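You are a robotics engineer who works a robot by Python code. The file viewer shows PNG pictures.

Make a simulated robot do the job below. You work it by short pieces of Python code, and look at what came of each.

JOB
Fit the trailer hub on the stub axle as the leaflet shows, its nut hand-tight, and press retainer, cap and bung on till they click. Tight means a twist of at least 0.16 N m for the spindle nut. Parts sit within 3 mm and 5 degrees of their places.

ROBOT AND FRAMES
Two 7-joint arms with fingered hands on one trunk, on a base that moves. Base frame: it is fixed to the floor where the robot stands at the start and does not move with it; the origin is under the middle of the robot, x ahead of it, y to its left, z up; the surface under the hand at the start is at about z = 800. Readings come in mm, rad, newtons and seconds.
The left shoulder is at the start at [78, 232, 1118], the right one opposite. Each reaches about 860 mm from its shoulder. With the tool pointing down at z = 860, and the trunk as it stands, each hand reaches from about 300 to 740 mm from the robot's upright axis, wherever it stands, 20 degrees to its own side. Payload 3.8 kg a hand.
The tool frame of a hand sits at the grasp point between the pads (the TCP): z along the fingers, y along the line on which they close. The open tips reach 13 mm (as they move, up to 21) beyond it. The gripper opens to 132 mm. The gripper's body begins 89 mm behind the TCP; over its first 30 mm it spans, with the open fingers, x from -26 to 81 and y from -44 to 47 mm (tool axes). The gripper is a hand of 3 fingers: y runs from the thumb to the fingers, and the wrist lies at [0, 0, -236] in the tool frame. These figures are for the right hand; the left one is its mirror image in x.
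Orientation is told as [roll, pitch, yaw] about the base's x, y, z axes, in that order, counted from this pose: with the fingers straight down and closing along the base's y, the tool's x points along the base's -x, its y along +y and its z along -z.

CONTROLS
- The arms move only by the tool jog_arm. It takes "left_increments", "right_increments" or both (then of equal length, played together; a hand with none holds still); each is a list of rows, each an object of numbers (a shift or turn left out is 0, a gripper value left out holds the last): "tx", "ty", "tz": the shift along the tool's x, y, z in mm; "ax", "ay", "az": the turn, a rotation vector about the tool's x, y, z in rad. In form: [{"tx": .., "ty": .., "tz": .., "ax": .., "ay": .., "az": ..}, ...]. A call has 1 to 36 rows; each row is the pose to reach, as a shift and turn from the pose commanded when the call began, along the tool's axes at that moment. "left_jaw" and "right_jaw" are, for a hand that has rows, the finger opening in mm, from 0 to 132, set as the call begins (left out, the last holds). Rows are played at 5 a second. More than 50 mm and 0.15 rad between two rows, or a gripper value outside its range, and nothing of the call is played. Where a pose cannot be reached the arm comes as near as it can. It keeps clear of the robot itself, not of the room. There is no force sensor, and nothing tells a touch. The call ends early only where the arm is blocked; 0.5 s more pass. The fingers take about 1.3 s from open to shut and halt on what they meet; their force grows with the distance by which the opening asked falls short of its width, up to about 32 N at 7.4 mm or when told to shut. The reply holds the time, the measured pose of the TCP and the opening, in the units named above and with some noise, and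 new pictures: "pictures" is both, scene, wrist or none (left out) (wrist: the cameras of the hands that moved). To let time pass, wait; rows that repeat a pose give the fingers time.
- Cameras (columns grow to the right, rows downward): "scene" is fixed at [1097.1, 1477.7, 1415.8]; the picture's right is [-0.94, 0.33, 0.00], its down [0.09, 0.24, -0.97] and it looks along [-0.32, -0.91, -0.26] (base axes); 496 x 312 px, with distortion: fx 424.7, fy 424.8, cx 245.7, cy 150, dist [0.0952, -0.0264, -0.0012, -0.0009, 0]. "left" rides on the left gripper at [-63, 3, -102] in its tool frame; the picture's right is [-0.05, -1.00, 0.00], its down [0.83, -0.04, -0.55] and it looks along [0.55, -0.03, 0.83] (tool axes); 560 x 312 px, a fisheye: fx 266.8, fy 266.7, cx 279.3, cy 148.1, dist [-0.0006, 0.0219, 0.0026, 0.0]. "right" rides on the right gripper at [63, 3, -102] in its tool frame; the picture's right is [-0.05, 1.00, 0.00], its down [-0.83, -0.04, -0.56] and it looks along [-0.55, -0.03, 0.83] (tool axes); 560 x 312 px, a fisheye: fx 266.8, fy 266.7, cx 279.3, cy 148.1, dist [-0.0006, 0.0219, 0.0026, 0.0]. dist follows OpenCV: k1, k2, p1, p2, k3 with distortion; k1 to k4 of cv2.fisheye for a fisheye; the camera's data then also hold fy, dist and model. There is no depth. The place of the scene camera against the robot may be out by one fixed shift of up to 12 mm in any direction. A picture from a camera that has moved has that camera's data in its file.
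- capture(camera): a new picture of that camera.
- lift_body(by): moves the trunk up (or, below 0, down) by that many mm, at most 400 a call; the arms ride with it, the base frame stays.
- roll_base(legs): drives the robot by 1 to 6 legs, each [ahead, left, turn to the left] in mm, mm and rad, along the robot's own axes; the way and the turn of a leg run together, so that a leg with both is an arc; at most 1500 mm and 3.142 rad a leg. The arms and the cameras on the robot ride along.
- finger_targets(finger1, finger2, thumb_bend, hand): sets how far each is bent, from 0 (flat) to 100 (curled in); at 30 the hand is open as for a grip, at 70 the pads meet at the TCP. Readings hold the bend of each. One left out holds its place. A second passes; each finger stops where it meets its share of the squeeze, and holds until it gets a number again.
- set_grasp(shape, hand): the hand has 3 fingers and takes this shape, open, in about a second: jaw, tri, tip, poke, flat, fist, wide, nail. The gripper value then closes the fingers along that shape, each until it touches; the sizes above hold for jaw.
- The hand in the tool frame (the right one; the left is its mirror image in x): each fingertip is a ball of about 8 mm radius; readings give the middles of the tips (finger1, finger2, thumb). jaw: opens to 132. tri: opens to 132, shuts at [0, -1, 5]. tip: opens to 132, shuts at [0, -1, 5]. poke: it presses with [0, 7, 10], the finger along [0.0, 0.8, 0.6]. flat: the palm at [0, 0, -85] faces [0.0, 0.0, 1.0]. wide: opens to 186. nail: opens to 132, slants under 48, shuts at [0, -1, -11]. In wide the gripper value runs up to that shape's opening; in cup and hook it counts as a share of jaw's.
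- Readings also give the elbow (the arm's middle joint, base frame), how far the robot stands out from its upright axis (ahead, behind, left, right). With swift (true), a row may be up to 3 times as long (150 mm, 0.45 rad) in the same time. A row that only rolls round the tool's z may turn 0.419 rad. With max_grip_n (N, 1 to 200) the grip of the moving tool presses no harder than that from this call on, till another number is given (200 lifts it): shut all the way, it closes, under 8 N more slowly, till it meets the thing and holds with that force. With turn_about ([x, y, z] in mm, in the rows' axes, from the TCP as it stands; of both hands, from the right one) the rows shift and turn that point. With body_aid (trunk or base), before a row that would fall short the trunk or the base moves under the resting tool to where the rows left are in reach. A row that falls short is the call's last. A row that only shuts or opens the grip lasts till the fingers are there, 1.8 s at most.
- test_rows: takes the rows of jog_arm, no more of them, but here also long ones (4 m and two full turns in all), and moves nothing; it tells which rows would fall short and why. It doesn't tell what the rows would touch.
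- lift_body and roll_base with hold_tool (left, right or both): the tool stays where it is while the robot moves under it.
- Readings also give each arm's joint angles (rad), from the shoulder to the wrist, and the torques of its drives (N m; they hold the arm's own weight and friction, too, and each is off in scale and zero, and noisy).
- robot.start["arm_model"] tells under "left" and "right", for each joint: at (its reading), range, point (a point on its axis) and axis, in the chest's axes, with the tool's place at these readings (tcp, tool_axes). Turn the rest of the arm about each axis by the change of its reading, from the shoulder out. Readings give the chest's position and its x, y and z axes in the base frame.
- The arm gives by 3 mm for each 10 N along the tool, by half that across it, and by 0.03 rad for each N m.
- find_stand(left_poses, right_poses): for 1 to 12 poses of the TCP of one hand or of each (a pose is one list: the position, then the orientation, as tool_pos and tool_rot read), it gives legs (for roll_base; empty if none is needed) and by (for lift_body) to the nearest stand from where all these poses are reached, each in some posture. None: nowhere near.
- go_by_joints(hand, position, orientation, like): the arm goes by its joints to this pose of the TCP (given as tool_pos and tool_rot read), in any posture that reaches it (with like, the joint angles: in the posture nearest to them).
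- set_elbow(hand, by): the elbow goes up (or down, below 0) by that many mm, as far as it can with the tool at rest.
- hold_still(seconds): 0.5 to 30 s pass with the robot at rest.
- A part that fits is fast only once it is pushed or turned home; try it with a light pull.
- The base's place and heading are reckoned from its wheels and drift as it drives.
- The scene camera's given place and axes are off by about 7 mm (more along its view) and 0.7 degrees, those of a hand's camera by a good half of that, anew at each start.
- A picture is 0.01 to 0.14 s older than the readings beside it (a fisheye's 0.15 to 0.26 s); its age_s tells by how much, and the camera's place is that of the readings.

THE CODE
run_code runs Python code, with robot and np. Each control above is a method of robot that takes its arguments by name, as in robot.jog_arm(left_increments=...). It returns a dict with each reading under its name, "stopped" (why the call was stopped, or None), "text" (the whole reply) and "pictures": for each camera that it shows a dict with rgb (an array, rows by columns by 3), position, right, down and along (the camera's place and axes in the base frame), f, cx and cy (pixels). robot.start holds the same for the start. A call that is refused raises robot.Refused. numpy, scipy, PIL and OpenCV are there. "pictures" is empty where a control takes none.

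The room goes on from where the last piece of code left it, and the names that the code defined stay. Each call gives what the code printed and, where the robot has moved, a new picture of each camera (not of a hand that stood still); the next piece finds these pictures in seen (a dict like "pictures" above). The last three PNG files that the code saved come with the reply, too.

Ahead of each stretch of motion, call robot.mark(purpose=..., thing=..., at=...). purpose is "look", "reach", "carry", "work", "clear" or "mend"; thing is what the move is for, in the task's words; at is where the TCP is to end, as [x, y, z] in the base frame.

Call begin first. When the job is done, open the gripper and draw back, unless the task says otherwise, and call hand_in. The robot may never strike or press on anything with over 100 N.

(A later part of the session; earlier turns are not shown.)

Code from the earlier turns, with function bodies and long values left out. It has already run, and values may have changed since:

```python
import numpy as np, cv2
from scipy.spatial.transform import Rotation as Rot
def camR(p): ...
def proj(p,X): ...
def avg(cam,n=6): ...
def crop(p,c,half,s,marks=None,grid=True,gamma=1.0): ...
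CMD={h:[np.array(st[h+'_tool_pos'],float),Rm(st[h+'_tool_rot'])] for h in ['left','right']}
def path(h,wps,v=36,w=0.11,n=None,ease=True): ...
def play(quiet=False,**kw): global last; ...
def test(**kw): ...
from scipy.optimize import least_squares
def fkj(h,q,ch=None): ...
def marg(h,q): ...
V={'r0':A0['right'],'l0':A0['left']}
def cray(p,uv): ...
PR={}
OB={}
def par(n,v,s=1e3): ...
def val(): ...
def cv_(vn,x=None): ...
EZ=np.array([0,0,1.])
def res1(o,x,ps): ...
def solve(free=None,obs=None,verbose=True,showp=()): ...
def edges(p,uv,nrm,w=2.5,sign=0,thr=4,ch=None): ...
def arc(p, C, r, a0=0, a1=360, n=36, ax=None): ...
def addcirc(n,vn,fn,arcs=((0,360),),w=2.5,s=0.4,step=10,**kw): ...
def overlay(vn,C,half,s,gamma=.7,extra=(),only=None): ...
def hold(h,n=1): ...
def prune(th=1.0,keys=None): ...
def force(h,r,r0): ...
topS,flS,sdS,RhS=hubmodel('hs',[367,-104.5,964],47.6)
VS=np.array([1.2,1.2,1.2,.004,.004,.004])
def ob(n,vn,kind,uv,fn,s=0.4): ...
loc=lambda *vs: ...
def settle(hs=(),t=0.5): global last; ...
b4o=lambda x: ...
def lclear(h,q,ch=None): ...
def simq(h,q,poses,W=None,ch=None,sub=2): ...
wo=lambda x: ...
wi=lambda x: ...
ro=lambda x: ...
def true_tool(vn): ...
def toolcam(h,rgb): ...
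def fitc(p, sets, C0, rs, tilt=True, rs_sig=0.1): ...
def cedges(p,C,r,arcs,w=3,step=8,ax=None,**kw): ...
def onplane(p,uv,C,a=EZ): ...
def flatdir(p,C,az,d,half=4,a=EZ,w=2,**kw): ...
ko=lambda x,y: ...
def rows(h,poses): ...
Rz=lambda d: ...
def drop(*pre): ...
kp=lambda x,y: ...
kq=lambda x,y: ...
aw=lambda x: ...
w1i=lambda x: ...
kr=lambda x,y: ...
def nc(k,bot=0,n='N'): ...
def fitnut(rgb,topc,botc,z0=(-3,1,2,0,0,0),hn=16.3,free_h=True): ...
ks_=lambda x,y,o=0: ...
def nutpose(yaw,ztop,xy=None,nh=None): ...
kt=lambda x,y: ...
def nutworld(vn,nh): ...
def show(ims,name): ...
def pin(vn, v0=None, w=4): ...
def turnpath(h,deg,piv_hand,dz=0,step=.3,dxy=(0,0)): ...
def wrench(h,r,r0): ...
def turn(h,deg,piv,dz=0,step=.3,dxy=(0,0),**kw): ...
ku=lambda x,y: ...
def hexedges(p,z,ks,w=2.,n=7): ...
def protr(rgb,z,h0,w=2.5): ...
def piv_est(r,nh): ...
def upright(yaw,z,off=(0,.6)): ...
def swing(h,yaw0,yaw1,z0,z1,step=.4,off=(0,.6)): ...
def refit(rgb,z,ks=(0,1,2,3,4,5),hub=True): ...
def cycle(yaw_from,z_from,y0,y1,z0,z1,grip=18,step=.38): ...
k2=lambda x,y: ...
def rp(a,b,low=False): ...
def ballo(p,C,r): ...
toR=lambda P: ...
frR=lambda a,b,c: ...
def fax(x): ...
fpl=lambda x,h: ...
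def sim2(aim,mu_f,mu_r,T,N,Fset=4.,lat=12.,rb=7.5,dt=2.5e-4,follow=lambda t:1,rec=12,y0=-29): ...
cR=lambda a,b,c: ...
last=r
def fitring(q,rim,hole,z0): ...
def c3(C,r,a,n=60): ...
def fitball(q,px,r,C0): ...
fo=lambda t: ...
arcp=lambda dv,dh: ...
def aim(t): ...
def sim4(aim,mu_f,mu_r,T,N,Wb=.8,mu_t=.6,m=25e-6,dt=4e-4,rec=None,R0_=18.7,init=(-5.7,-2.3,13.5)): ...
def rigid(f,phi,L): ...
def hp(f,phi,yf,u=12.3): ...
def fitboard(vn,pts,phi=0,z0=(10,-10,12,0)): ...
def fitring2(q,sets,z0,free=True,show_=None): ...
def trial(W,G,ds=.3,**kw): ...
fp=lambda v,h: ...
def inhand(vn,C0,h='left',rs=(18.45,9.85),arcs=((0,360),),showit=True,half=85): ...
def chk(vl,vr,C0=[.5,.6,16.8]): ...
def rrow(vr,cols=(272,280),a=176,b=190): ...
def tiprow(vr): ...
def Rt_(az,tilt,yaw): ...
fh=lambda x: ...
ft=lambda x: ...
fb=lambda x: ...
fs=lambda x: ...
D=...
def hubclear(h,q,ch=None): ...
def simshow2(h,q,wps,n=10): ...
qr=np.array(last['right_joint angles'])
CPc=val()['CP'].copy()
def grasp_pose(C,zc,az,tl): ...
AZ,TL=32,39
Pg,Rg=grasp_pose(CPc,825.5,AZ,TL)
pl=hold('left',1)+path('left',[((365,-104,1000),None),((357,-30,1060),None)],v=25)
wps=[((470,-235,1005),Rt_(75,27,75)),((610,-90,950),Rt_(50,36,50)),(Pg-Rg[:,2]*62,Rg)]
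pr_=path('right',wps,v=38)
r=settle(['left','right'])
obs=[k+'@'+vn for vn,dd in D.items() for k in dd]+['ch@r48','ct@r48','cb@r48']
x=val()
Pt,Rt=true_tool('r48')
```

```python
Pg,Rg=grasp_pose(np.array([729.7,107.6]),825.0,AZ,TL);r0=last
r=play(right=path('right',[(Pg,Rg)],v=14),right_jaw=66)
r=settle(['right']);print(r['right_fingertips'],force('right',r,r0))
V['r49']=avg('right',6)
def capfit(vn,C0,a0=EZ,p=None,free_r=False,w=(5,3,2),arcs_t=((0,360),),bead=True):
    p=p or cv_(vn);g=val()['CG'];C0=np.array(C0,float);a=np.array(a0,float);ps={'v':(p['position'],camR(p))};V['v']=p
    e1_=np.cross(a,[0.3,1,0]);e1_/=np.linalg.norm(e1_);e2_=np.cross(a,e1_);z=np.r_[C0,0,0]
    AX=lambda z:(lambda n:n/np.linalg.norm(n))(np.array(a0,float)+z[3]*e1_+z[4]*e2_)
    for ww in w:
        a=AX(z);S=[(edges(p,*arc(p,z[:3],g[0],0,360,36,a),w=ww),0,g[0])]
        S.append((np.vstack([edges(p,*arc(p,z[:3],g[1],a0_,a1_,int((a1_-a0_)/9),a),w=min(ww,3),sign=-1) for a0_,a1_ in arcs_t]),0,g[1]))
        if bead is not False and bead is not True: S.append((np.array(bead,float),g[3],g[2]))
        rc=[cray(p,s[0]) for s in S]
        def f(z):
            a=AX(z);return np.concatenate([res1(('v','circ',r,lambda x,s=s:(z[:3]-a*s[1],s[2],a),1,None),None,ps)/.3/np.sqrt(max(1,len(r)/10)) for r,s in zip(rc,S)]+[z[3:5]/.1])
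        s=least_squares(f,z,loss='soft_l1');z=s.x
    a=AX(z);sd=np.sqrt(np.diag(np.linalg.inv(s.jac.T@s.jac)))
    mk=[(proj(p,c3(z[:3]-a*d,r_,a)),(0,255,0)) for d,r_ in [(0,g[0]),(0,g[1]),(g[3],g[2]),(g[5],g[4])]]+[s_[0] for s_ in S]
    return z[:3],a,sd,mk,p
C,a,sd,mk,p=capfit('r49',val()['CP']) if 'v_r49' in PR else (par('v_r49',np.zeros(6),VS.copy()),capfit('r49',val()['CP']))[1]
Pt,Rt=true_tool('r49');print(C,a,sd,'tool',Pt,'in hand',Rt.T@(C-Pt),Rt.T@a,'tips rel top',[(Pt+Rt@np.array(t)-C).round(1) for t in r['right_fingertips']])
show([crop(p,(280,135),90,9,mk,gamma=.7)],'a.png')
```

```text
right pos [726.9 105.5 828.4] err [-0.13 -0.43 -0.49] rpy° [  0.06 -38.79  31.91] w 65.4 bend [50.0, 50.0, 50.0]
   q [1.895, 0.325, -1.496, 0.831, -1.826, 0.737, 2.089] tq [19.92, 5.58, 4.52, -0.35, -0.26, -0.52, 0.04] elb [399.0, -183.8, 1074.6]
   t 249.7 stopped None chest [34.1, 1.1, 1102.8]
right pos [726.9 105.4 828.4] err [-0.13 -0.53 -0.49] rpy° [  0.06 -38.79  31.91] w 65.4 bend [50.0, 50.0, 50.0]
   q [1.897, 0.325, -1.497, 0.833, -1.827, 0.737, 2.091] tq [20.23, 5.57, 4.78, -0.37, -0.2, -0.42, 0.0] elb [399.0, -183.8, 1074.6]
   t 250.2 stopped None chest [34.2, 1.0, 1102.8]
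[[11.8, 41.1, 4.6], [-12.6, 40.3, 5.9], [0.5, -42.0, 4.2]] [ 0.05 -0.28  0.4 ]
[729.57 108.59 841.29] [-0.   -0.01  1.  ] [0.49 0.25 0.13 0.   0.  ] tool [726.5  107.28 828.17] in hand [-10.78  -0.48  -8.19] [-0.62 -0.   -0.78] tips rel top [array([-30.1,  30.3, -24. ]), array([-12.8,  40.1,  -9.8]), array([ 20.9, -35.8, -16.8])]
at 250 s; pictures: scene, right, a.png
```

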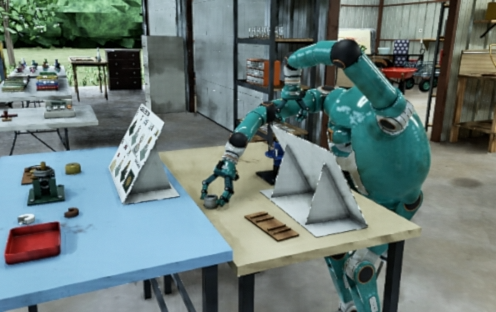

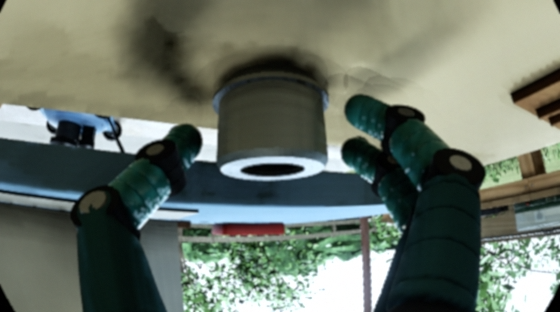

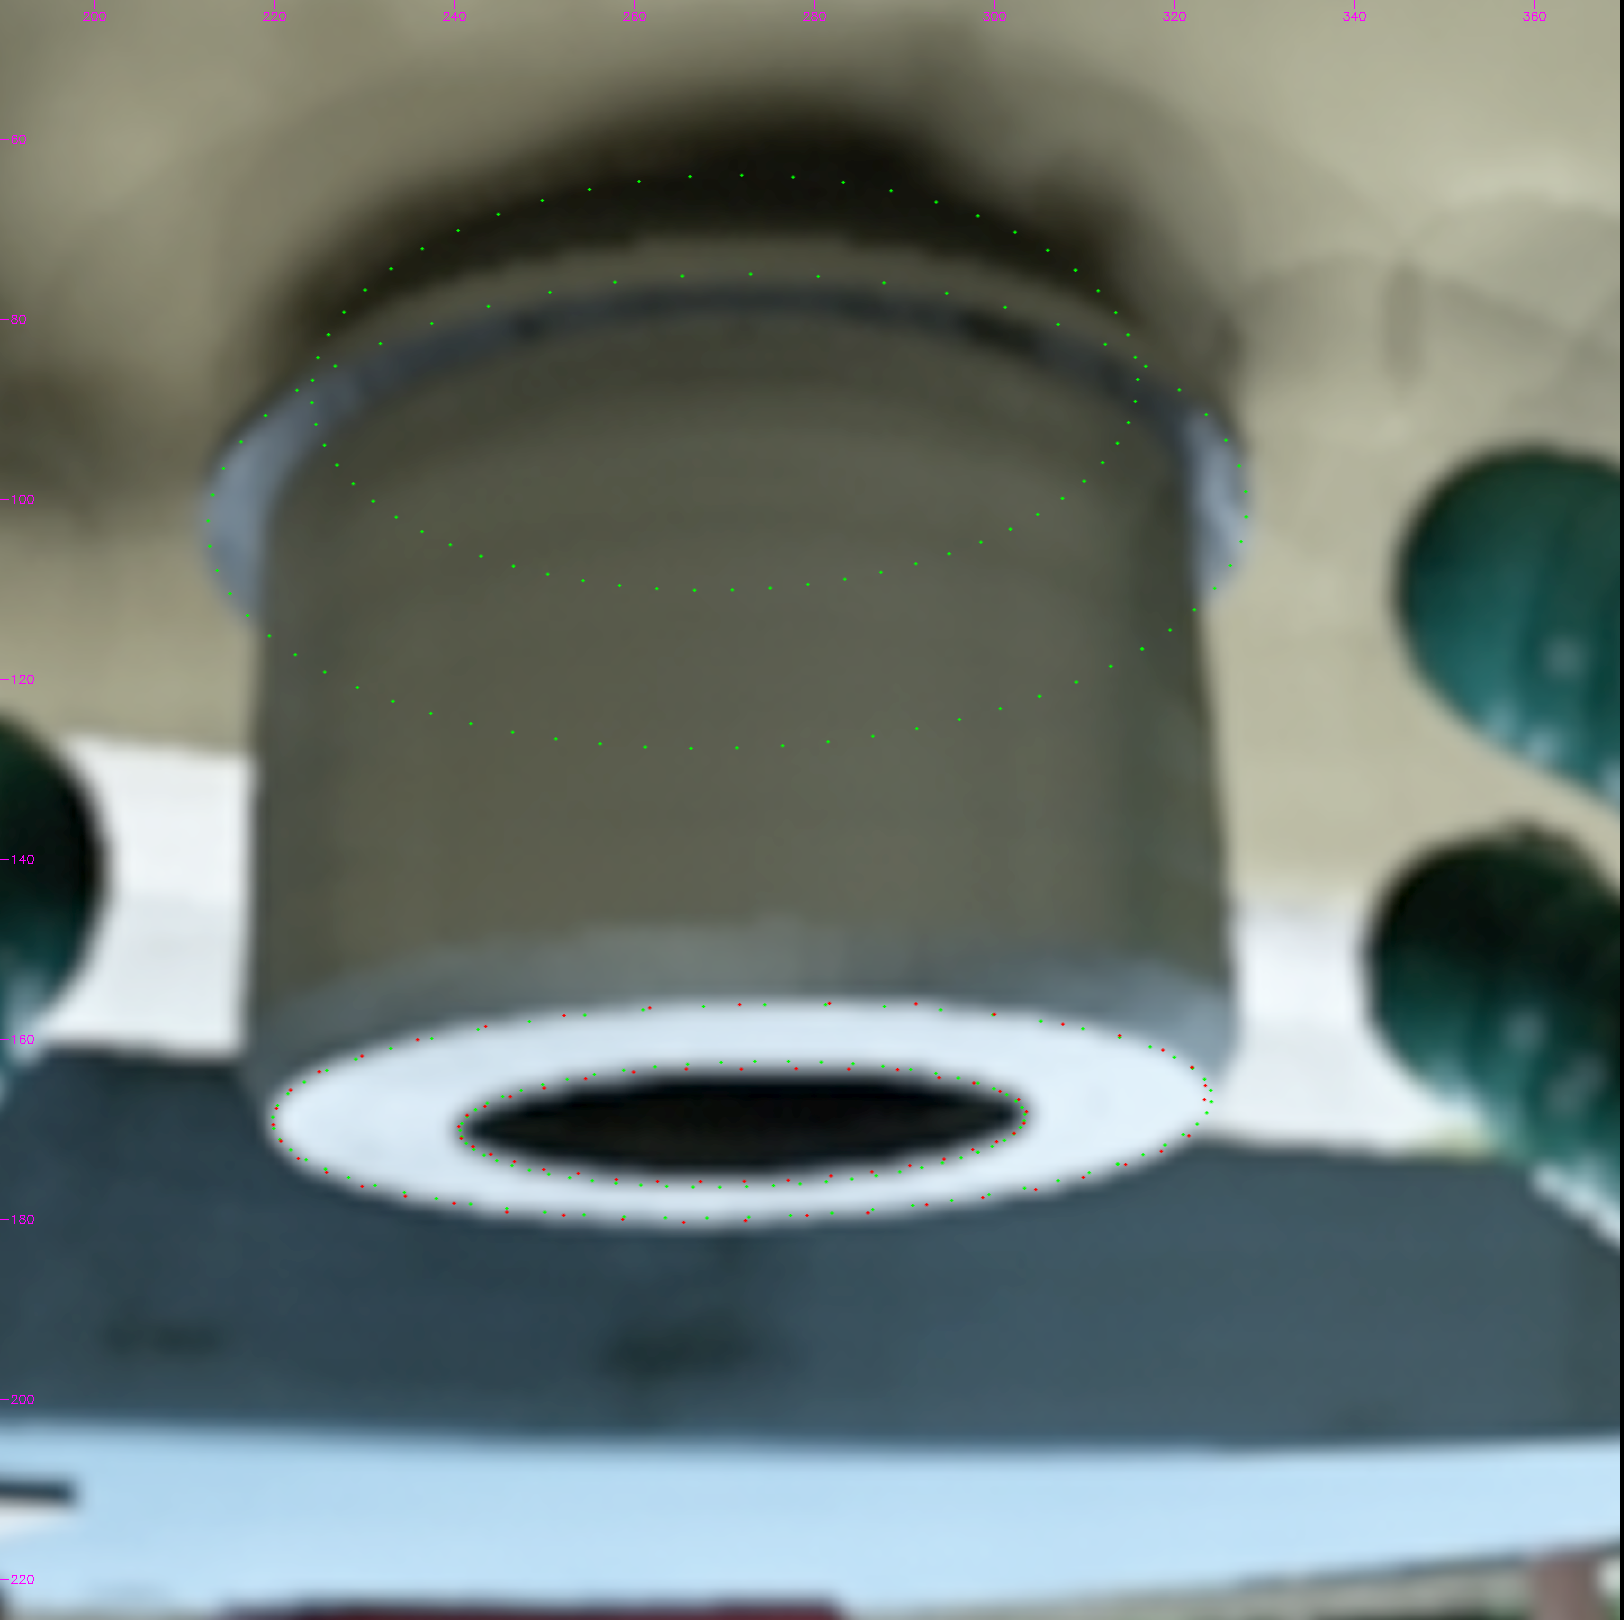

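```python
def capin(vn,Ch,ah,**kw):
    if 'v_'+vn not in PR: par('v_'+vn,np.zeros(6),VS.copy())
    Pt,Rt=true_tool(vn);C,a,sd,mk,p=capfit(vn,Pt+Rt@Ch,Rt@ah,**kw)
    Ch=Rt.T@(C-Pt);ah=Rt.T@a;print(vn,'top',C,'axis°',np.degrees(a[:2]).round(2),'in hand',Ch,ah.round(3));return Ch,ah,mk,p
Ch,ah=Rt.T@(C-Pt),Rt.T@a
r=play(right=hold('right',1),right_jaw=0,max_grip_n=14);print(r['right_fingertips'])
V['r50']=avg('right',4);Ch,ah,mk,p=capin('r50',Ch,ah)
robot.mark(purpose='carry',thing='cap',at=[365,-108,1025])
r=play(right=path('right',[(Pg+[-3,-2,16],None)],v=5));print(r['right_fingertips'])
r=settle(['right'])
V['r51']=avg('right',4);Ch,ah,mk,p=capin('r51',Ch,ah)
show([crop(p,(280,135),90,9,mk,gamma=.7)],'a.png')
```

```text
right pos [727.1 105.1 828.5] err [ 0.07 -0.83 -0.39] rpy° [  0.06 -38.79  31.91] w 44.8 bend [57.0, 57.0, 56.0]
   q [1.897, 0.326, -1.497, 0.831, -1.827, 0.737, 2.091] tq [20.1, 4.59, 4.94, -0.57, -0.19, -0.48, -0.04] elb [396.5, -183.1, 1074.7]
   t 251.8 stopped None chest [34.1, 1.0, 1102.8]
[[12.5, 29.7, 5.0], [-12.2, 29.8, 4.6], [0.2, -29.2, 4.1]]
r50 top [728.2  108.59 841.73] axis° [-0.56 -0.21] in hand [-10.11   0.51  -9.17] [-0.62  0.   -0.79]
right pos [724.9 103.1 844.5] err [ 0.87 -0.83 -0.39] rpy° [  0.06 -38.79  31.91] w 43.9 bend [57.0, 57.0, 56.0]
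   q [1.92, 0.358, -1.492, 0.885, -1.831, 0.763, 2.117] tq [20.54, 4.87, 5.32, -0.99, -0.14, -0.47, -0.07] elb [398.2, -189.9, 1084.0]
   t 253.2 stopped None chest [34.2, 1.0, 1102.8]
[[12.5, 29.7, 5.0], [-12.2, 29.8, 4.6], [0.2, -29.2, 4.1]]
right pos [724.9 103.2 844.4] err [ 0.87 -0.73 -0.49] rpy° [  0.06 -38.79  31.91] w 43.9 bend [57.0, 57.0, 56.0]
   q [1.92, 0.358, -1.492, 0.885, -1.829, 0.763, 2.117] tq [20.14, 4.75, 5.18, -0.57, -0.24, -0.51, -0.01] elb [398.2, -189.9, 1084.0]
   t 253.7 stopped None chest [34.2, 1.0, 1102.8]
r51 top [724.73 107.75 857.9 ] axis° [-1.37 -0.06] in hand [-10.18   0.73  -8.83] [-0.61  0.01 -0.79]
at 254 s; pictures: scene, right, a.png
```

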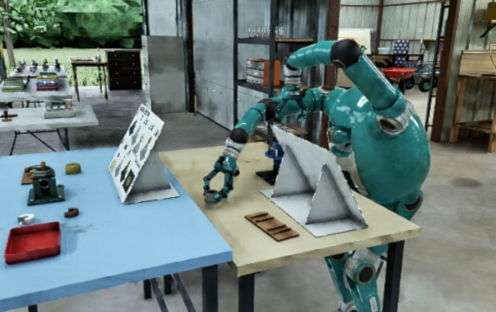

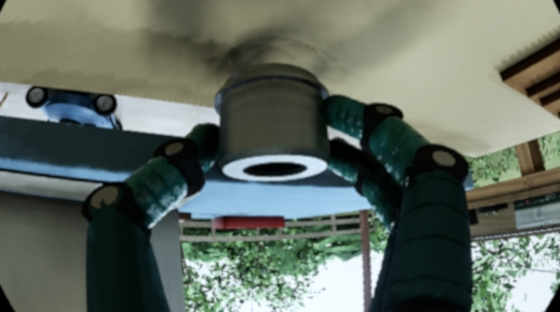

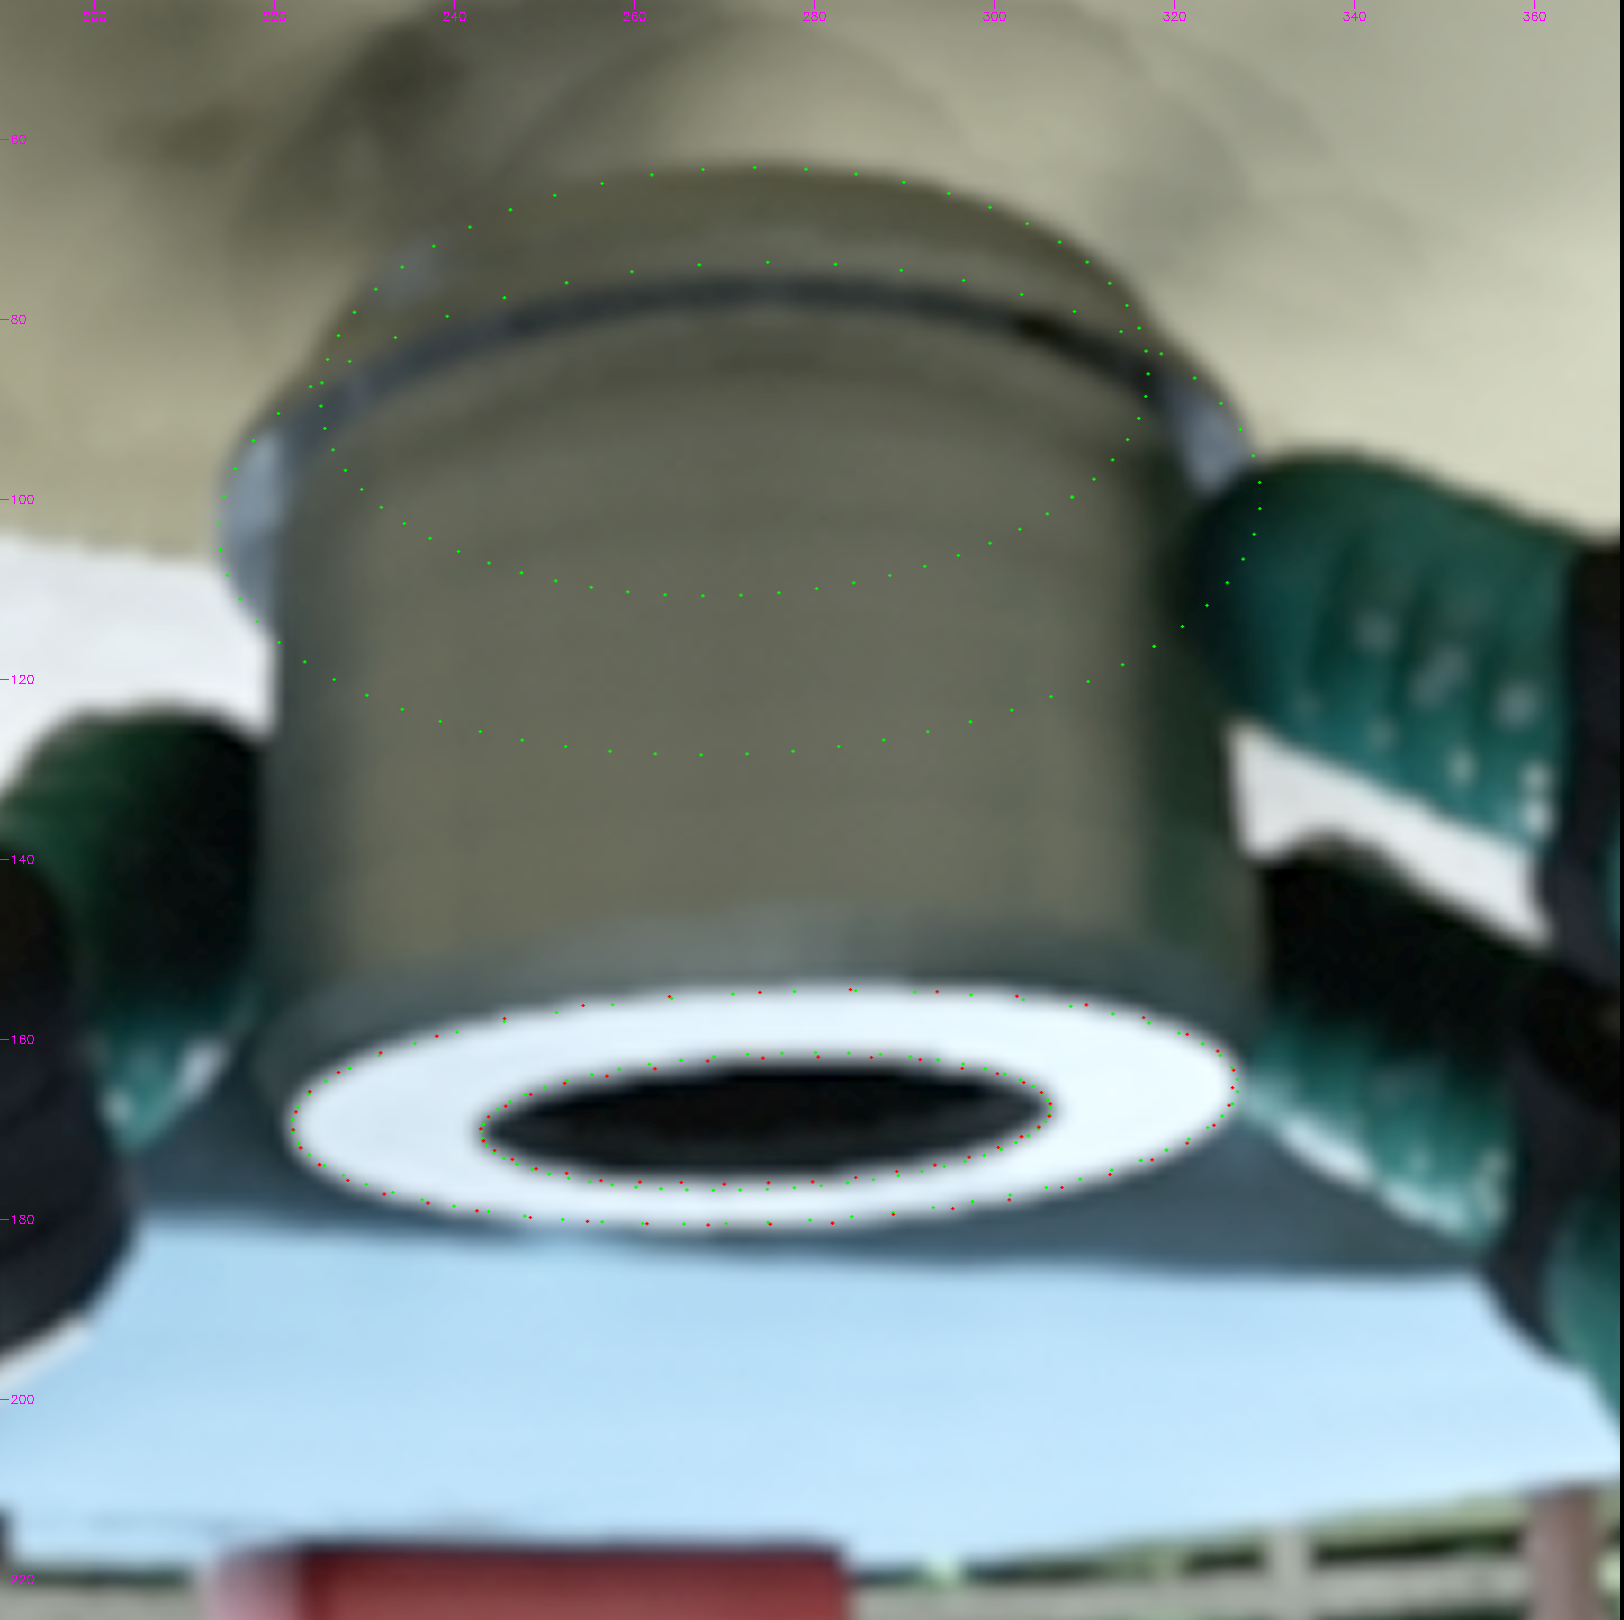

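```python
import inspect
q=np.array(last['right_joint angles'])
HUB=np.array([364.8,-105.0])
for az in [70,90,105,120]:
    Rh=Rt_(az,39,az)
    Pt=np.r_[HUB,1036]-Rh@Ch
    print('az',az,Pt)
    wps=[((690,60,900),Rt_(38,39,38)),((560,-60,1010),Rt_((38+az)/2+5,39,(38+az)/2+5)),((430,-105,1035),Rt_(az-3,39,az-3)),(Pt,Rh),(Pt-[0,0,40],Rh)]
    simshow2('right',q,wps,8)
```

```text
az 70 [ 364.68 -107.46 1022.73]
   [696.  67. 893.] [ 1.96  0.6  -1.47  1.23 -1.82  0.8   2.13] elb [ 403. -263. 1119.] wr [ 577.  -23. 1076.] leaf 116 hub 191 marg 0.88 err 0.0
   [661.  27. 935.] [ 1.98  0.81 -1.43  1.48 -1.73  0.83  2.02] elb [ 390. -325. 1145.] wr [ 553.  -76. 1118.] leaf 132 hub 217 marg 0.98 err 0.0
   [621. -15. 974.] [ 1.99  1.01 -1.38  1.68 -1.59  0.87  1.86] elb [ 364. -381. 1165.] wr [ 526. -129. 1158.] leaf 141 hub 228 marg 0.84 err 0.0
   [ 575.  -51. 1004.] [ 1.98  1.19 -1.31  1.84 -1.44  0.91  1.7 ] elb [ 332. -427. 1178.] wr [ 494. -176. 1188.] leaf 145 hub 205 marg 0.68 err 0.0
   [ 521.  -79. 1022.] [ 1.97  1.36 -1.26  2.01 -1.34  0.93  1.62] elb [ 294. -465. 1187.] wr [ 450. -210. 1206.] leaf 160 hub 176 marg 0.50 err 0.0
   [ 456. -101. 1034.] [ 1.96  1.53 -1.21  2.21 -1.24  0.93  1.59] elb [ 249. -497. 1197.] wr [ 394. -237. 1217.] leaf 188 hub 153 marg 0.30 err 0.0
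   [ 382. -107. 1030.] [ 1.97  1.68 -1.17  2.45 -1.19  0.88  1.62] elb [ 205. -518. 1204.] wr [ 328. -246. 1214.] leaf 218 hub 137 marg 0.07 err 0.0
   [ 365. -107.  983.] [ 1.87  1.7  -1.23  2.54 -1.35  0.77  1.65] elb [ 201. -523. 1193.] wr [ 314. -247. 1166.] leaf 213 hub 98 marg -0.03 err 0.0
az 90 [ 365.53 -107.35 1022.73]
   [696.  67. 893.] [ 1.96  0.6  -1.47  1.23 -1.82  0.8   2.13] elb [ 403. -263. 1119.] wr [ 577.  -23. 1076.] leaf 116 hub 191 marg 0.88 err 0.0
   [661.  27. 934.] [ 1.97  0.82 -1.42  1.46 -1.68  0.83  1.93] elb [ 389. -326. 1142.] wr [ 558.  -80. 1118.] leaf 137 hub 220 marg 1.00 err 0.0
   [621. -15. 974.] [ 1.96  1.01 -1.34  1.63 -1.49  0.88  1.67] elb [ 365. -382. 1158.] wr [ 538. -138. 1158.] leaf 148 hub 234 marg 0.89 err 0.0
   [ 575.  -51. 1004.] [ 1.93  1.17 -1.25  1.75 -1.3   0.95  1.42] elb [ 336. -426. 1166.] wr [ 515. -187. 1188.] leaf 152 hub 212 marg 0.76 err 0.0
   [ 521.  -79. 1022.] [ 1.89  1.31 -1.17  1.88 -1.15  1.01  1.24] elb [ 304. -460. 1171.] wr [ 482. -223. 1205.] leaf 166 hub 186 marg 0.63 err 0.0
   [ 457. -101. 1034.] [ 1.85  1.46 -1.1   2.04 -1.    1.06  1.1 ] elb [ 267. -490. 1178.] wr [ 440. -249. 1217.] leaf 190 hub 163 marg 0.47 err 0.0
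   [ 382. -107. 1030.] [ 1.82  1.6  -1.06  2.27 -0.93  1.02  1.07] elb [ 228. -512. 1186.] wr [ 379. -256. 1214.] leaf 213 hub 139 marg 0.25 err 0.0
   [ 366. -107.  983.] [ 1.73  1.62 -1.11  2.36 -1.02  0.91  1.05] elb [ 222. -518. 1175.] wr [ 365. -256. 1166.] leaf 208 hub 98 marg 0.15 err 0.0
az 105 [ 366.11 -107.09 1022.73]
   [695.  65. 894.] [ 1.96  0.61 -1.47  1.24 -1.81  0.8   2.13] elb [ 403. -265. 1120.] wr [ 576.  -25. 1078.] leaf 116 hub 192 marg 0.88 err 0.0
   [660.  26. 936.] [ 1.96  0.82 -1.41  1.46 -1.64  0.83  1.86] elb [ 389. -329. 1141.] wr [ 561.  -85. 1119.] leaf 141 hub 222 marg 1.01 err 0.0
   [621. -15. 974.] [ 1.93  1.   -1.31  1.59 -1.42  0.9   1.52] elb [ 366. -382. 1152.] wr [ 547. -144. 1158.] leaf 152 hub 238 marg 0.93 err 0.0
   [ 577.  -50. 1003.] [ 1.9   1.14 -1.21  1.68 -1.21  1.01  1.23] elb [ 341. -421. 1157.] wr [ 532. -192. 1187.] leaf 157 hub 218 marg 0.84 err 0.0
   [ 524.  -78. 1021.] [ 1.85  1.25 -1.12  1.77 -1.05  1.12  1.  ] elb [ 317. -450. 1159.] wr [ 509. -226. 1205.] leaf 169 hub 195 marg 0.75 err 0.0
   [ 461. -101. 1033.] [ 1.81  1.37 -1.05  1.89 -0.91  1.21  0.82] elb [ 290. -475. 1163.] wr [ 477. -248. 1217.] leaf 188 hub 172 marg 0.62 err 0.0
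   [ 386. -107. 1031.] [ 1.77  1.48 -1.    2.11 -0.83  1.19  0.78] elb [ 258. -498. 1169.] wr [ 421. -251. 1214.] leaf 205 hub 142 marg 0.40 err 0.0
   [ 366. -107.  983.] [ 1.67  1.51 -1.04  2.22 -0.9   1.09  0.74] elb [ 250. -506. 1156.] wr [ 405. -251. 1166.] leaf 201 hub 98 marg 0.30 err 0.0
az 120 [ 366.61 -106.68 1022.73]
   [690.  59. 901.] [ 1.96  0.64 -1.47  1.28 -1.8   0.81  2.12] elb [ 402. -275. 1125.] wr [ 573.  -32. 1084.] leaf 117 hub 196 marg 0.89 err 0.0
   [653.  19. 942.] [ 1.95  0.86 -1.38  1.47 -1.57  0.84  1.74] elb [ 385. -340. 1141.] wr [ 562.  -99. 1126.] leaf 148 hub 229 marg 1.02 err 0.0
   [615. -20. 979.] [ 1.91  1.01 -1.27  1.56 -1.33  0.94  1.36] elb [ 364. -386. 1147.] wr [ 555. -156. 1162.] leaf 156 hub 240 marg 0.96 err 0.0
   [ 574.  -52. 1005.] [ 1.87  1.11 -1.16  1.6  -1.13  1.09  1.04] elb [ 346. -416. 1149.] wr [ 547. -199. 1188.] leaf 163 hub 222 marg 0.91 err 0.0
   [ 527.  -77. 1021.] [ 1.83  1.19 -1.09  1.65 -0.98  1.24  0.79] elb [ 331. -436. 1150.] wr [ 536. -226. 1204.] leaf 172 hub 204 marg 0.77 err 0.0
   [ 472.  -98. 1032.] [ 1.81  1.25 -1.03  1.72 -0.87  1.38  0.61] elb [ 316. -452. 1151.] wr [ 517. -240. 1216.] leaf 184 hub 184 marg 0.63 err 0.0
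   [ 401. -106. 1033.] [ 1.77  1.33 -0.98  1.92 -0.79  1.4   0.55] elb [ 296. -472. 1154.] wr [ 471. -237. 1217.] leaf 192 hub 151 marg 0.60 err 0.0
   [ 367. -107.  983.] [ 1.66  1.38 -1.01  2.08 -0.84  1.28  0.52] elb [ 281. -487. 1139.] wr [ 441. -236. 1166.] leaf 191 hub 97 marg 0.44 err 0.0
at 254 s; pictures: none, as the robot has not moved
```

```python
az=102
def Rcap(az,ah):
    R=Rt_(az,39,az);a=R@ah;a/=np.linalg.norm(a);return Rot.from_rotvec(np.cross(a,EZ)).as_matrix()@R
Rh=Rcap(az,ah);print(Rh@ah)
Pt=np.r_[365.5,-105.5,1034]-Rh@Ch;print(Pt)
wps=[((690,60,900),Rt_(38,38.5,38)),((560,-65,1005),Rt_(72,38,72)),((440,-112,1026),Rcap(az-4,ah)),(Pt,Rh)]
pp=path('right',wps,v=30,w=.08);print(len(pp))
rr=test(right=pp)
robot.mark(purpose='carry',thing='cap',at=[float(v) for v in Pt])
if 'short' not in rr['text'] or True:
    pass
```

```text
[-0. -0.  1.]
[ 366.61 -108.01 1020.79]
23
every row is in reach
right fingertips at the last pose, as now bent (base frame): [[338.0, -121.0, 1010.0], [335.0, -102.0, 1024.0], [395.0, -99.0, 1017.0]]
at 254 s; pictures: scene
```

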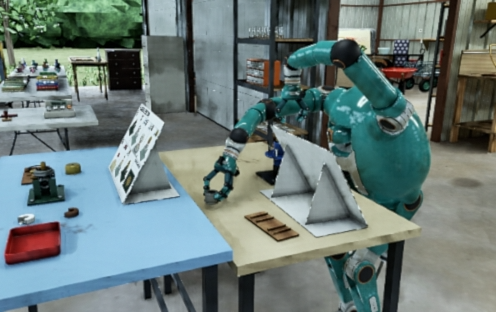

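```python
r=play(right=pp)
settle(['right'])
V['r52']=avg('right');V['l68']=avg('left')
for vn in ['r52','l68']: par('v_'+vn,np.zeros(6),VS.copy())
Ch,ah,mk,p=capin('r52',Ch,ah)
show([crop(p,(280,156),150,3,mk,gamma=.7),crop(V['l68'],(280,156),150,3,gamma=.7)],'a.png')
```

```text
right pos [ 366.5 -107.9 1020.8] err [-0.11  0.11  0.01] rpy° [  0.92 -37.64 101.64] w 44.1 bend [58.0, 57.0, 56.0]
   q [1.778, 1.52, -1.023, 2.196, -0.848, 1.15, 0.848] tq [10.41, 4.9, 6.18, -1.58, 0.5, -0.4, -0.07] elb [249.0, -502.7, 1172.1]
   t 258.7 stopped None chest [34.2, 1.1, 1102.8]
right pos [ 366.5 -108.1 1020.9] err [-0.11 -0.09  0.11] rpy° [  1.03 -37.7  101.64] w 44.1 bend [58.0, 57.0, 56.0]
   q [1.778, 1.52, -1.023, 2.194, -0.848, 1.152, 0.848] tq [10.7, 4.1, 5.84, -1.79, 0.41, -0.42, -0.04] elb [249.0, -502.7, 1172.1]
   t 259.2 stopped None chest [34.0, -0.8, 1102.7]
r52 top [ 365.88 -104.75 1034.27] axis° [ 1.64 -1.89] in hand [-9.55 -0.35 -9.44] [-0.58 -0.01 -0.81]
at 259 s; pictures: scene, right, a.png
```

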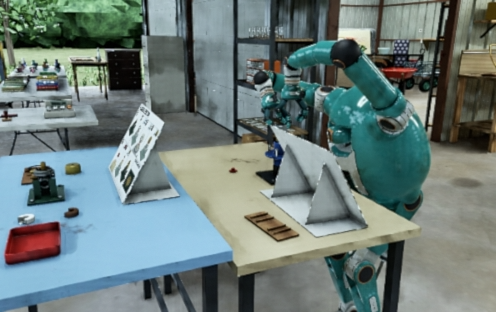

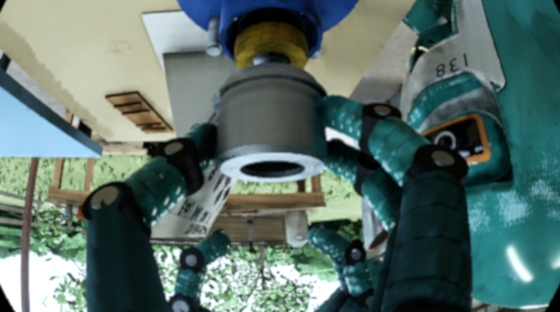

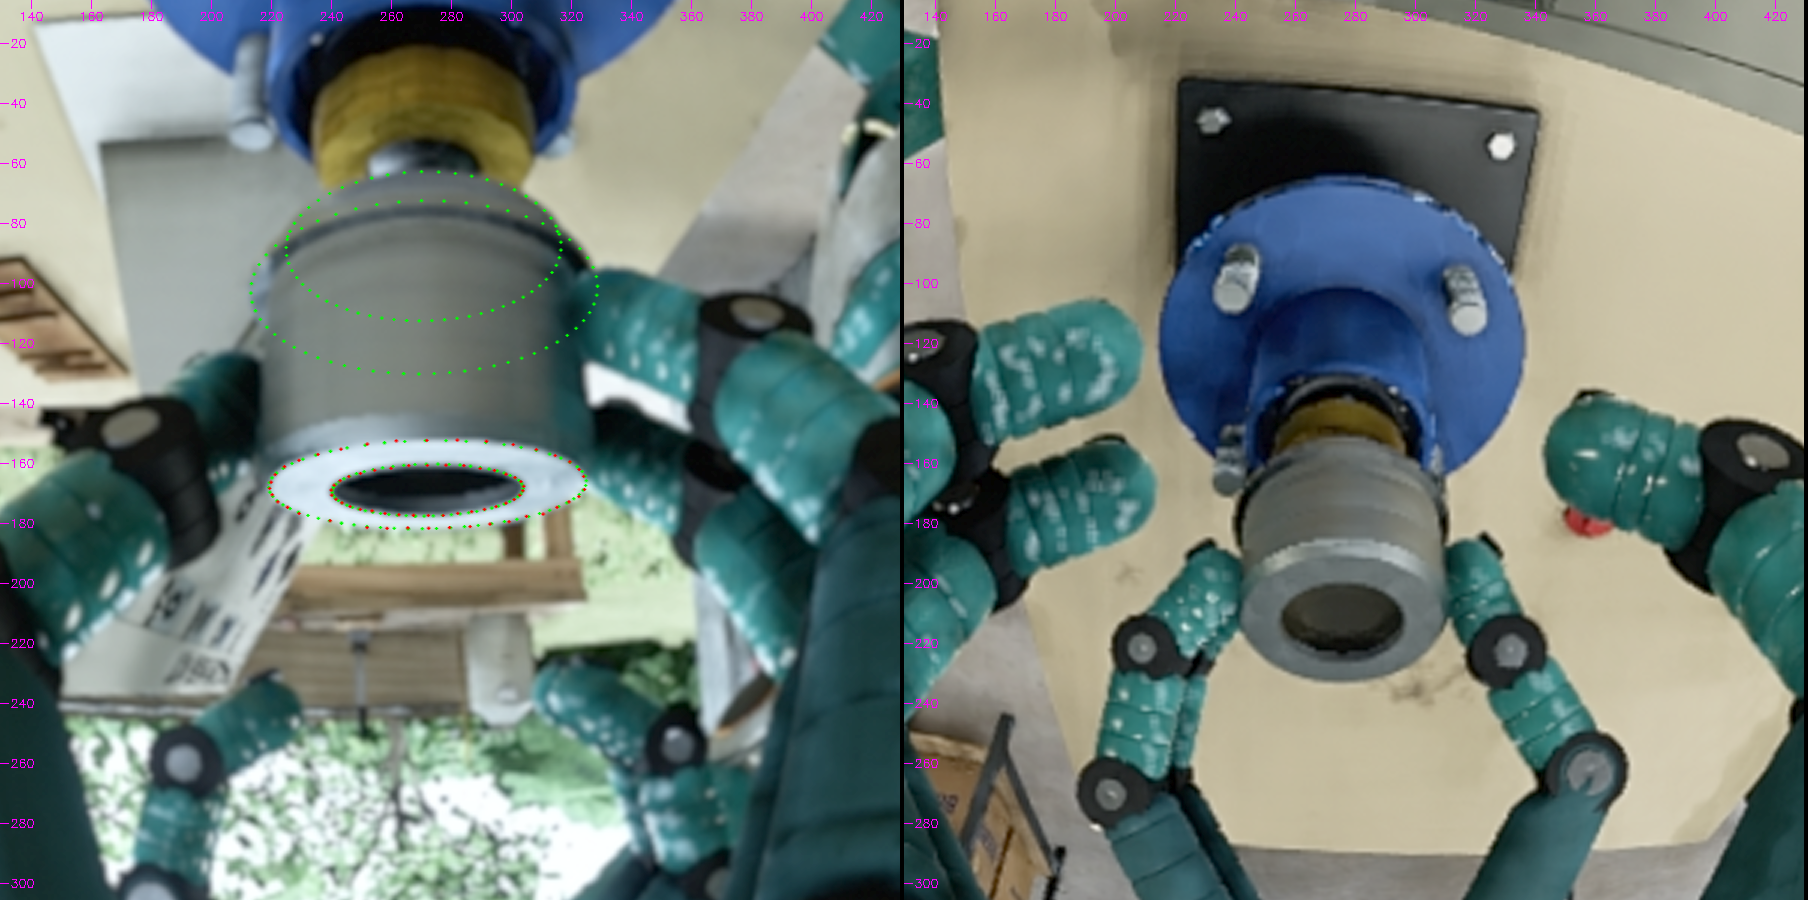

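```python
x=val();print({k:np.round(v,2) for k,v in x.items() if not k.startswith('v_')})
def hubmk(p):
    x=val();S=np.array([364.8,-105.0,0])
    m=[(proj(p,c3(S+[0,0,z],r,EZ)),(0,255,0)) for z,r in [(963.4,28.4),(963.4,24.5),(980,19),(911,65.6),(985.1,9)]]
    m+=[(proj(p,c3(sdS(k)(x),float(np.ravel(x['rst'])[0]),EZ)),(255,255,0)) for k in range(4)]
    return m
C,a,sd,mk,pl=capfit('l68',[365.9,-104.8,1034.3])
print(C,np.degrees(a[:2]),sd)
show([crop(cv_('r52'),(275,80),90,5,hubmk(cv_('r52')),gamma=.6),crop(pl,(277,150),95,5,hubmk(pl)+mk,gamma=.6)],'a.png')
```

```text
{'he_r': array([ 2.95, -1.5 ,  0.28, -0.01,  0.  ,  0.  ]), 'he_l': array([ 0.16, -2.15,  3.03, -0.  ,  0.  ,  0.  ]), 'he_s': array([ 0.88,  8.36, -3.95, -0.01,  0.01,  0.  ]), 'tip': array([ 364.8 , -105.04,  985.11]), 'b_fr': array([ 430.54, -164.02,  818.37]), 'b_nr': array([ 305.83, -170.43,  818.72]), 'b_nl': array([299.17, -45.68, 818.71]), 'hub': array([ 301.5 , -522.92,  899.77]), 'hubyaw': np.float64(58.62), 'rs': np.float64(50.75), 'zs': np.float64(-21.5), 'rb': np.float64(28.59), 'rf': np.float64(65.7), 'zf': np.float64(-52.22), 'zt': np.float64(802.3), 't1': array([ 412.42, -373.17]), 't2': array([ 457.43, -429.37]), 't3': array([ 357.8 , -382.82]), 't4': array([ 687.49, -316.75]), 'b_fl': array([426.76, -37.56, 815.13]), 'h5': array([ 366.54, -107.34, 1100.39]), 'h5t': array([0.01, 0.  ]), 'h5y': np.float64(47.29), 'rsp': np.float64(13.65), 'rth': np.float64(9.5), 'rtip': np.float64(7.45), 'hs': array([ 364.45, -104.9 ,  963.43]), 'hst': array([ 0., -0.]), 'hsy': np.float64(47.11), 'rball': array([7.19, 8.3 ]), 'fo0r1': array([-0.23, -0.29]), 'fo1r1': array([0.03, 0.37]), 'fo2r1': array([-0.28,  0.26]), 'fo0r11': array([-0.17,  0.13]), 'fo1r11': array([-0.27,  0.14]), 'fo2r11': array([ 0.05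, -0.14]), 'fo0r10': array([-0.58, -0.47]), 'fo1r10': array([-0.36,  0.83]), 'fo2r10': array([-0.35,  0.2 ]), 'fo0l0': array([-0.34, -0.34]), 'fo1l0': array([ 0.65, -0.05]), 'fo2l0': array([0.19, 0.03]), 'rst': np.float64(5.33), 'rbi': np.float64(13.7), 'rbo': np.float64(18.6), 'bung': array([ 532.74, -238.72,  809.3 ]), 'cap': array([730.53, 106.88, 842.68]), 'W': array([596.67, 304.68, 810.64]), 'rwo': np.float64(19.22), 'rwi': np.float64(9.7), 'RT': array([608.29, 242.2 , 828.5 ]), 'rro': np.float64(18.45), 'N': array([599.46, 121.05, 816.54]), 'w1': array([ 363.66, -104.07,  998.1 ]), 'w1t': array([-0.01, -0.01]), 'Ny': np.float64(44.45), 'Rn': np.float64(16.48), 'hn': np.float64(17.0), 'RL': array([608.37, 241.93, 815.87,   8.26]), 'RD': array([33.89, 20.97, 15.31,  6.65, 39.63, 48.56]), 'FP': array([10.07, -5.75, -1.23, -0.05,  0.29]), 'Rrim': np.float64(19.21), 'Rhole': np.float64(9.75), 'CP': array([729.91, 108.64, 841.93]), 'CG': array([13.95, 23.13, 27.81, 31.52, 22.79, 40.43])}
[ 365.51 -103.37 1034.85] [-1.64  0.66] [0.12 0.78 0.73 0.02 0.02]
at 259 s; pictures: a.png
```

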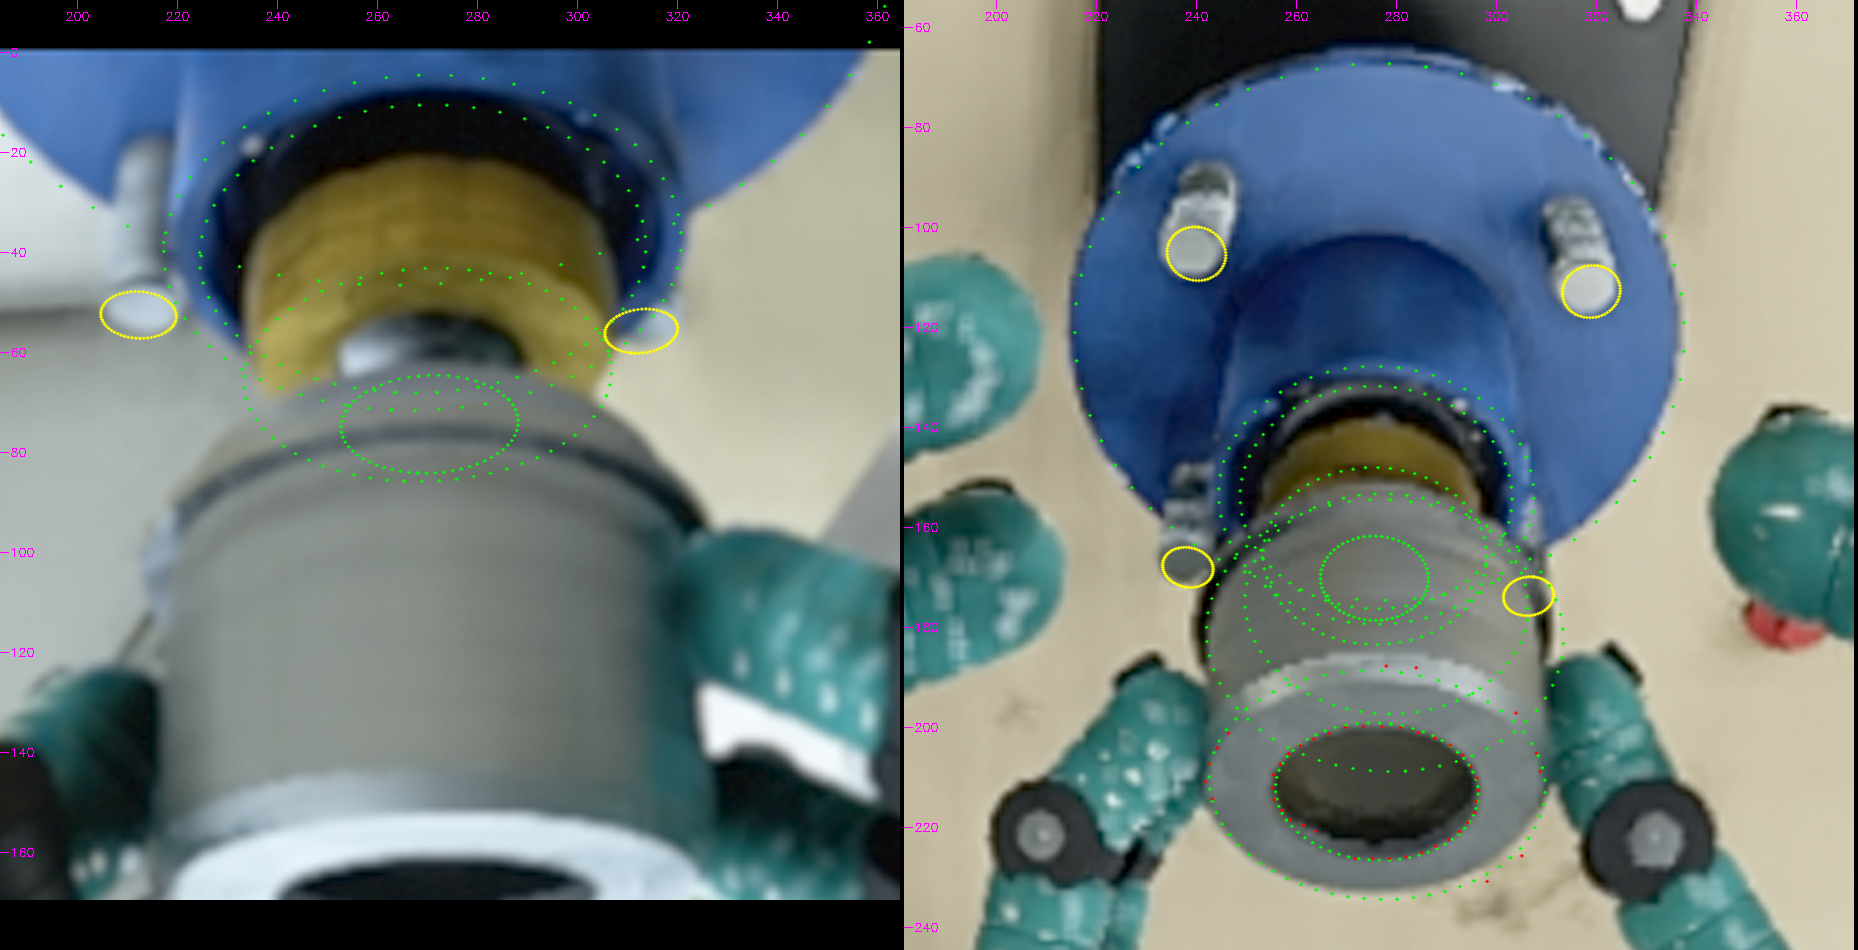

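```python
HS=lambda x:np.array(x['hs'])
par('rmi',25.0,2.0); par('zrt',980.,2.0); par('rrt',19.0,1.0)
def pinL(vn):
    for ww in [3,2]:
        for k in range(4):
            uv=proj(cv_(vn),sdS(k)(val()))[0]
            if 8<uv[1]<125: addcirc('sc%d'%k,vn,lambda x,k=k:(sdS(k)(x),x['rst']),[(95,265)],w=ww,s=.35,step=17)
        addcirc('fl',vn,lambda x:(HS(x)+[0,0,x['zf']],x['rf']),[(55,125),(235,305)],w=ww,s=.35,step=6)
        solve(['v_'+vn],loc(vn),False)
    prune(1.,loc(vn));solve(['v_'+vn],loc(vn),True,['v_'+vn])
pinL('l68')
def pinR(vn,ks=None):
    for ww in [3,2]:
        for k in range(4):
            uv=proj(cv_(vn),sdS(k)(val()))[0]
            if 8<uv[1]<125 and 100<uv[0]<240: addcirc('sc%d'%k,vn,lambda x,k=k:(sdS(k)(x),x['rst']),[(95,265)],w=ww,s=.35,step=17)
        addcirc('mo',vn,lambda x:(HS(x),x['rmi']),[(-95,95)],w=ww,s=.4,step=8,sign=1)
        solve(['v_'+vn,'rmi'],loc(vn),False)
    prune(1.,loc(vn));solve(['v_'+vn,'rmi'],loc(vn),True,['v_'+vn,'rmi'])
pinR('r52')
def omk(vn): return [OB[k][5] for k in loc(vn)]
print([type(t) for t in OB['mo@r52']])
show([crop(cv_('r52'),(275,100),95,5,hubmk(cv_('r52'))[:2]+omk('r52'),gamma=.6),crop(cv_('l68'),(277,150),95,5,hubmk(cv_('l68'))+omk('l68'),gamma=.6)],'a.png')
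```

```text
rms {'sc0@l68': 0.14, 'sc1@l68': 0.09, 'fl@l68': 0.24}
v_l68 [ 0.9   0.52  0.79 -2.04  0.74 -0.72] +- [0.62 0.69 0.44 2.78 2.32 2.46]
rms {'sc0@r52': 0.18, 'mo@r52': 0.3}
v_r52 [-0.47  1.12  0.17 -0.98 -1.49 -0.42] +- [0.49 0.56 0.8  2.9  3.12 3.37]
rmi [25.64] +- [0.21]
[<class 'str'>, <class 'str'>, <class 'numpy.ndarray'>, <class 'function'>, <class 'numpy.float64'>, <class 'numpy.ndarray'>]
at 259 s; pictures: a.png
```

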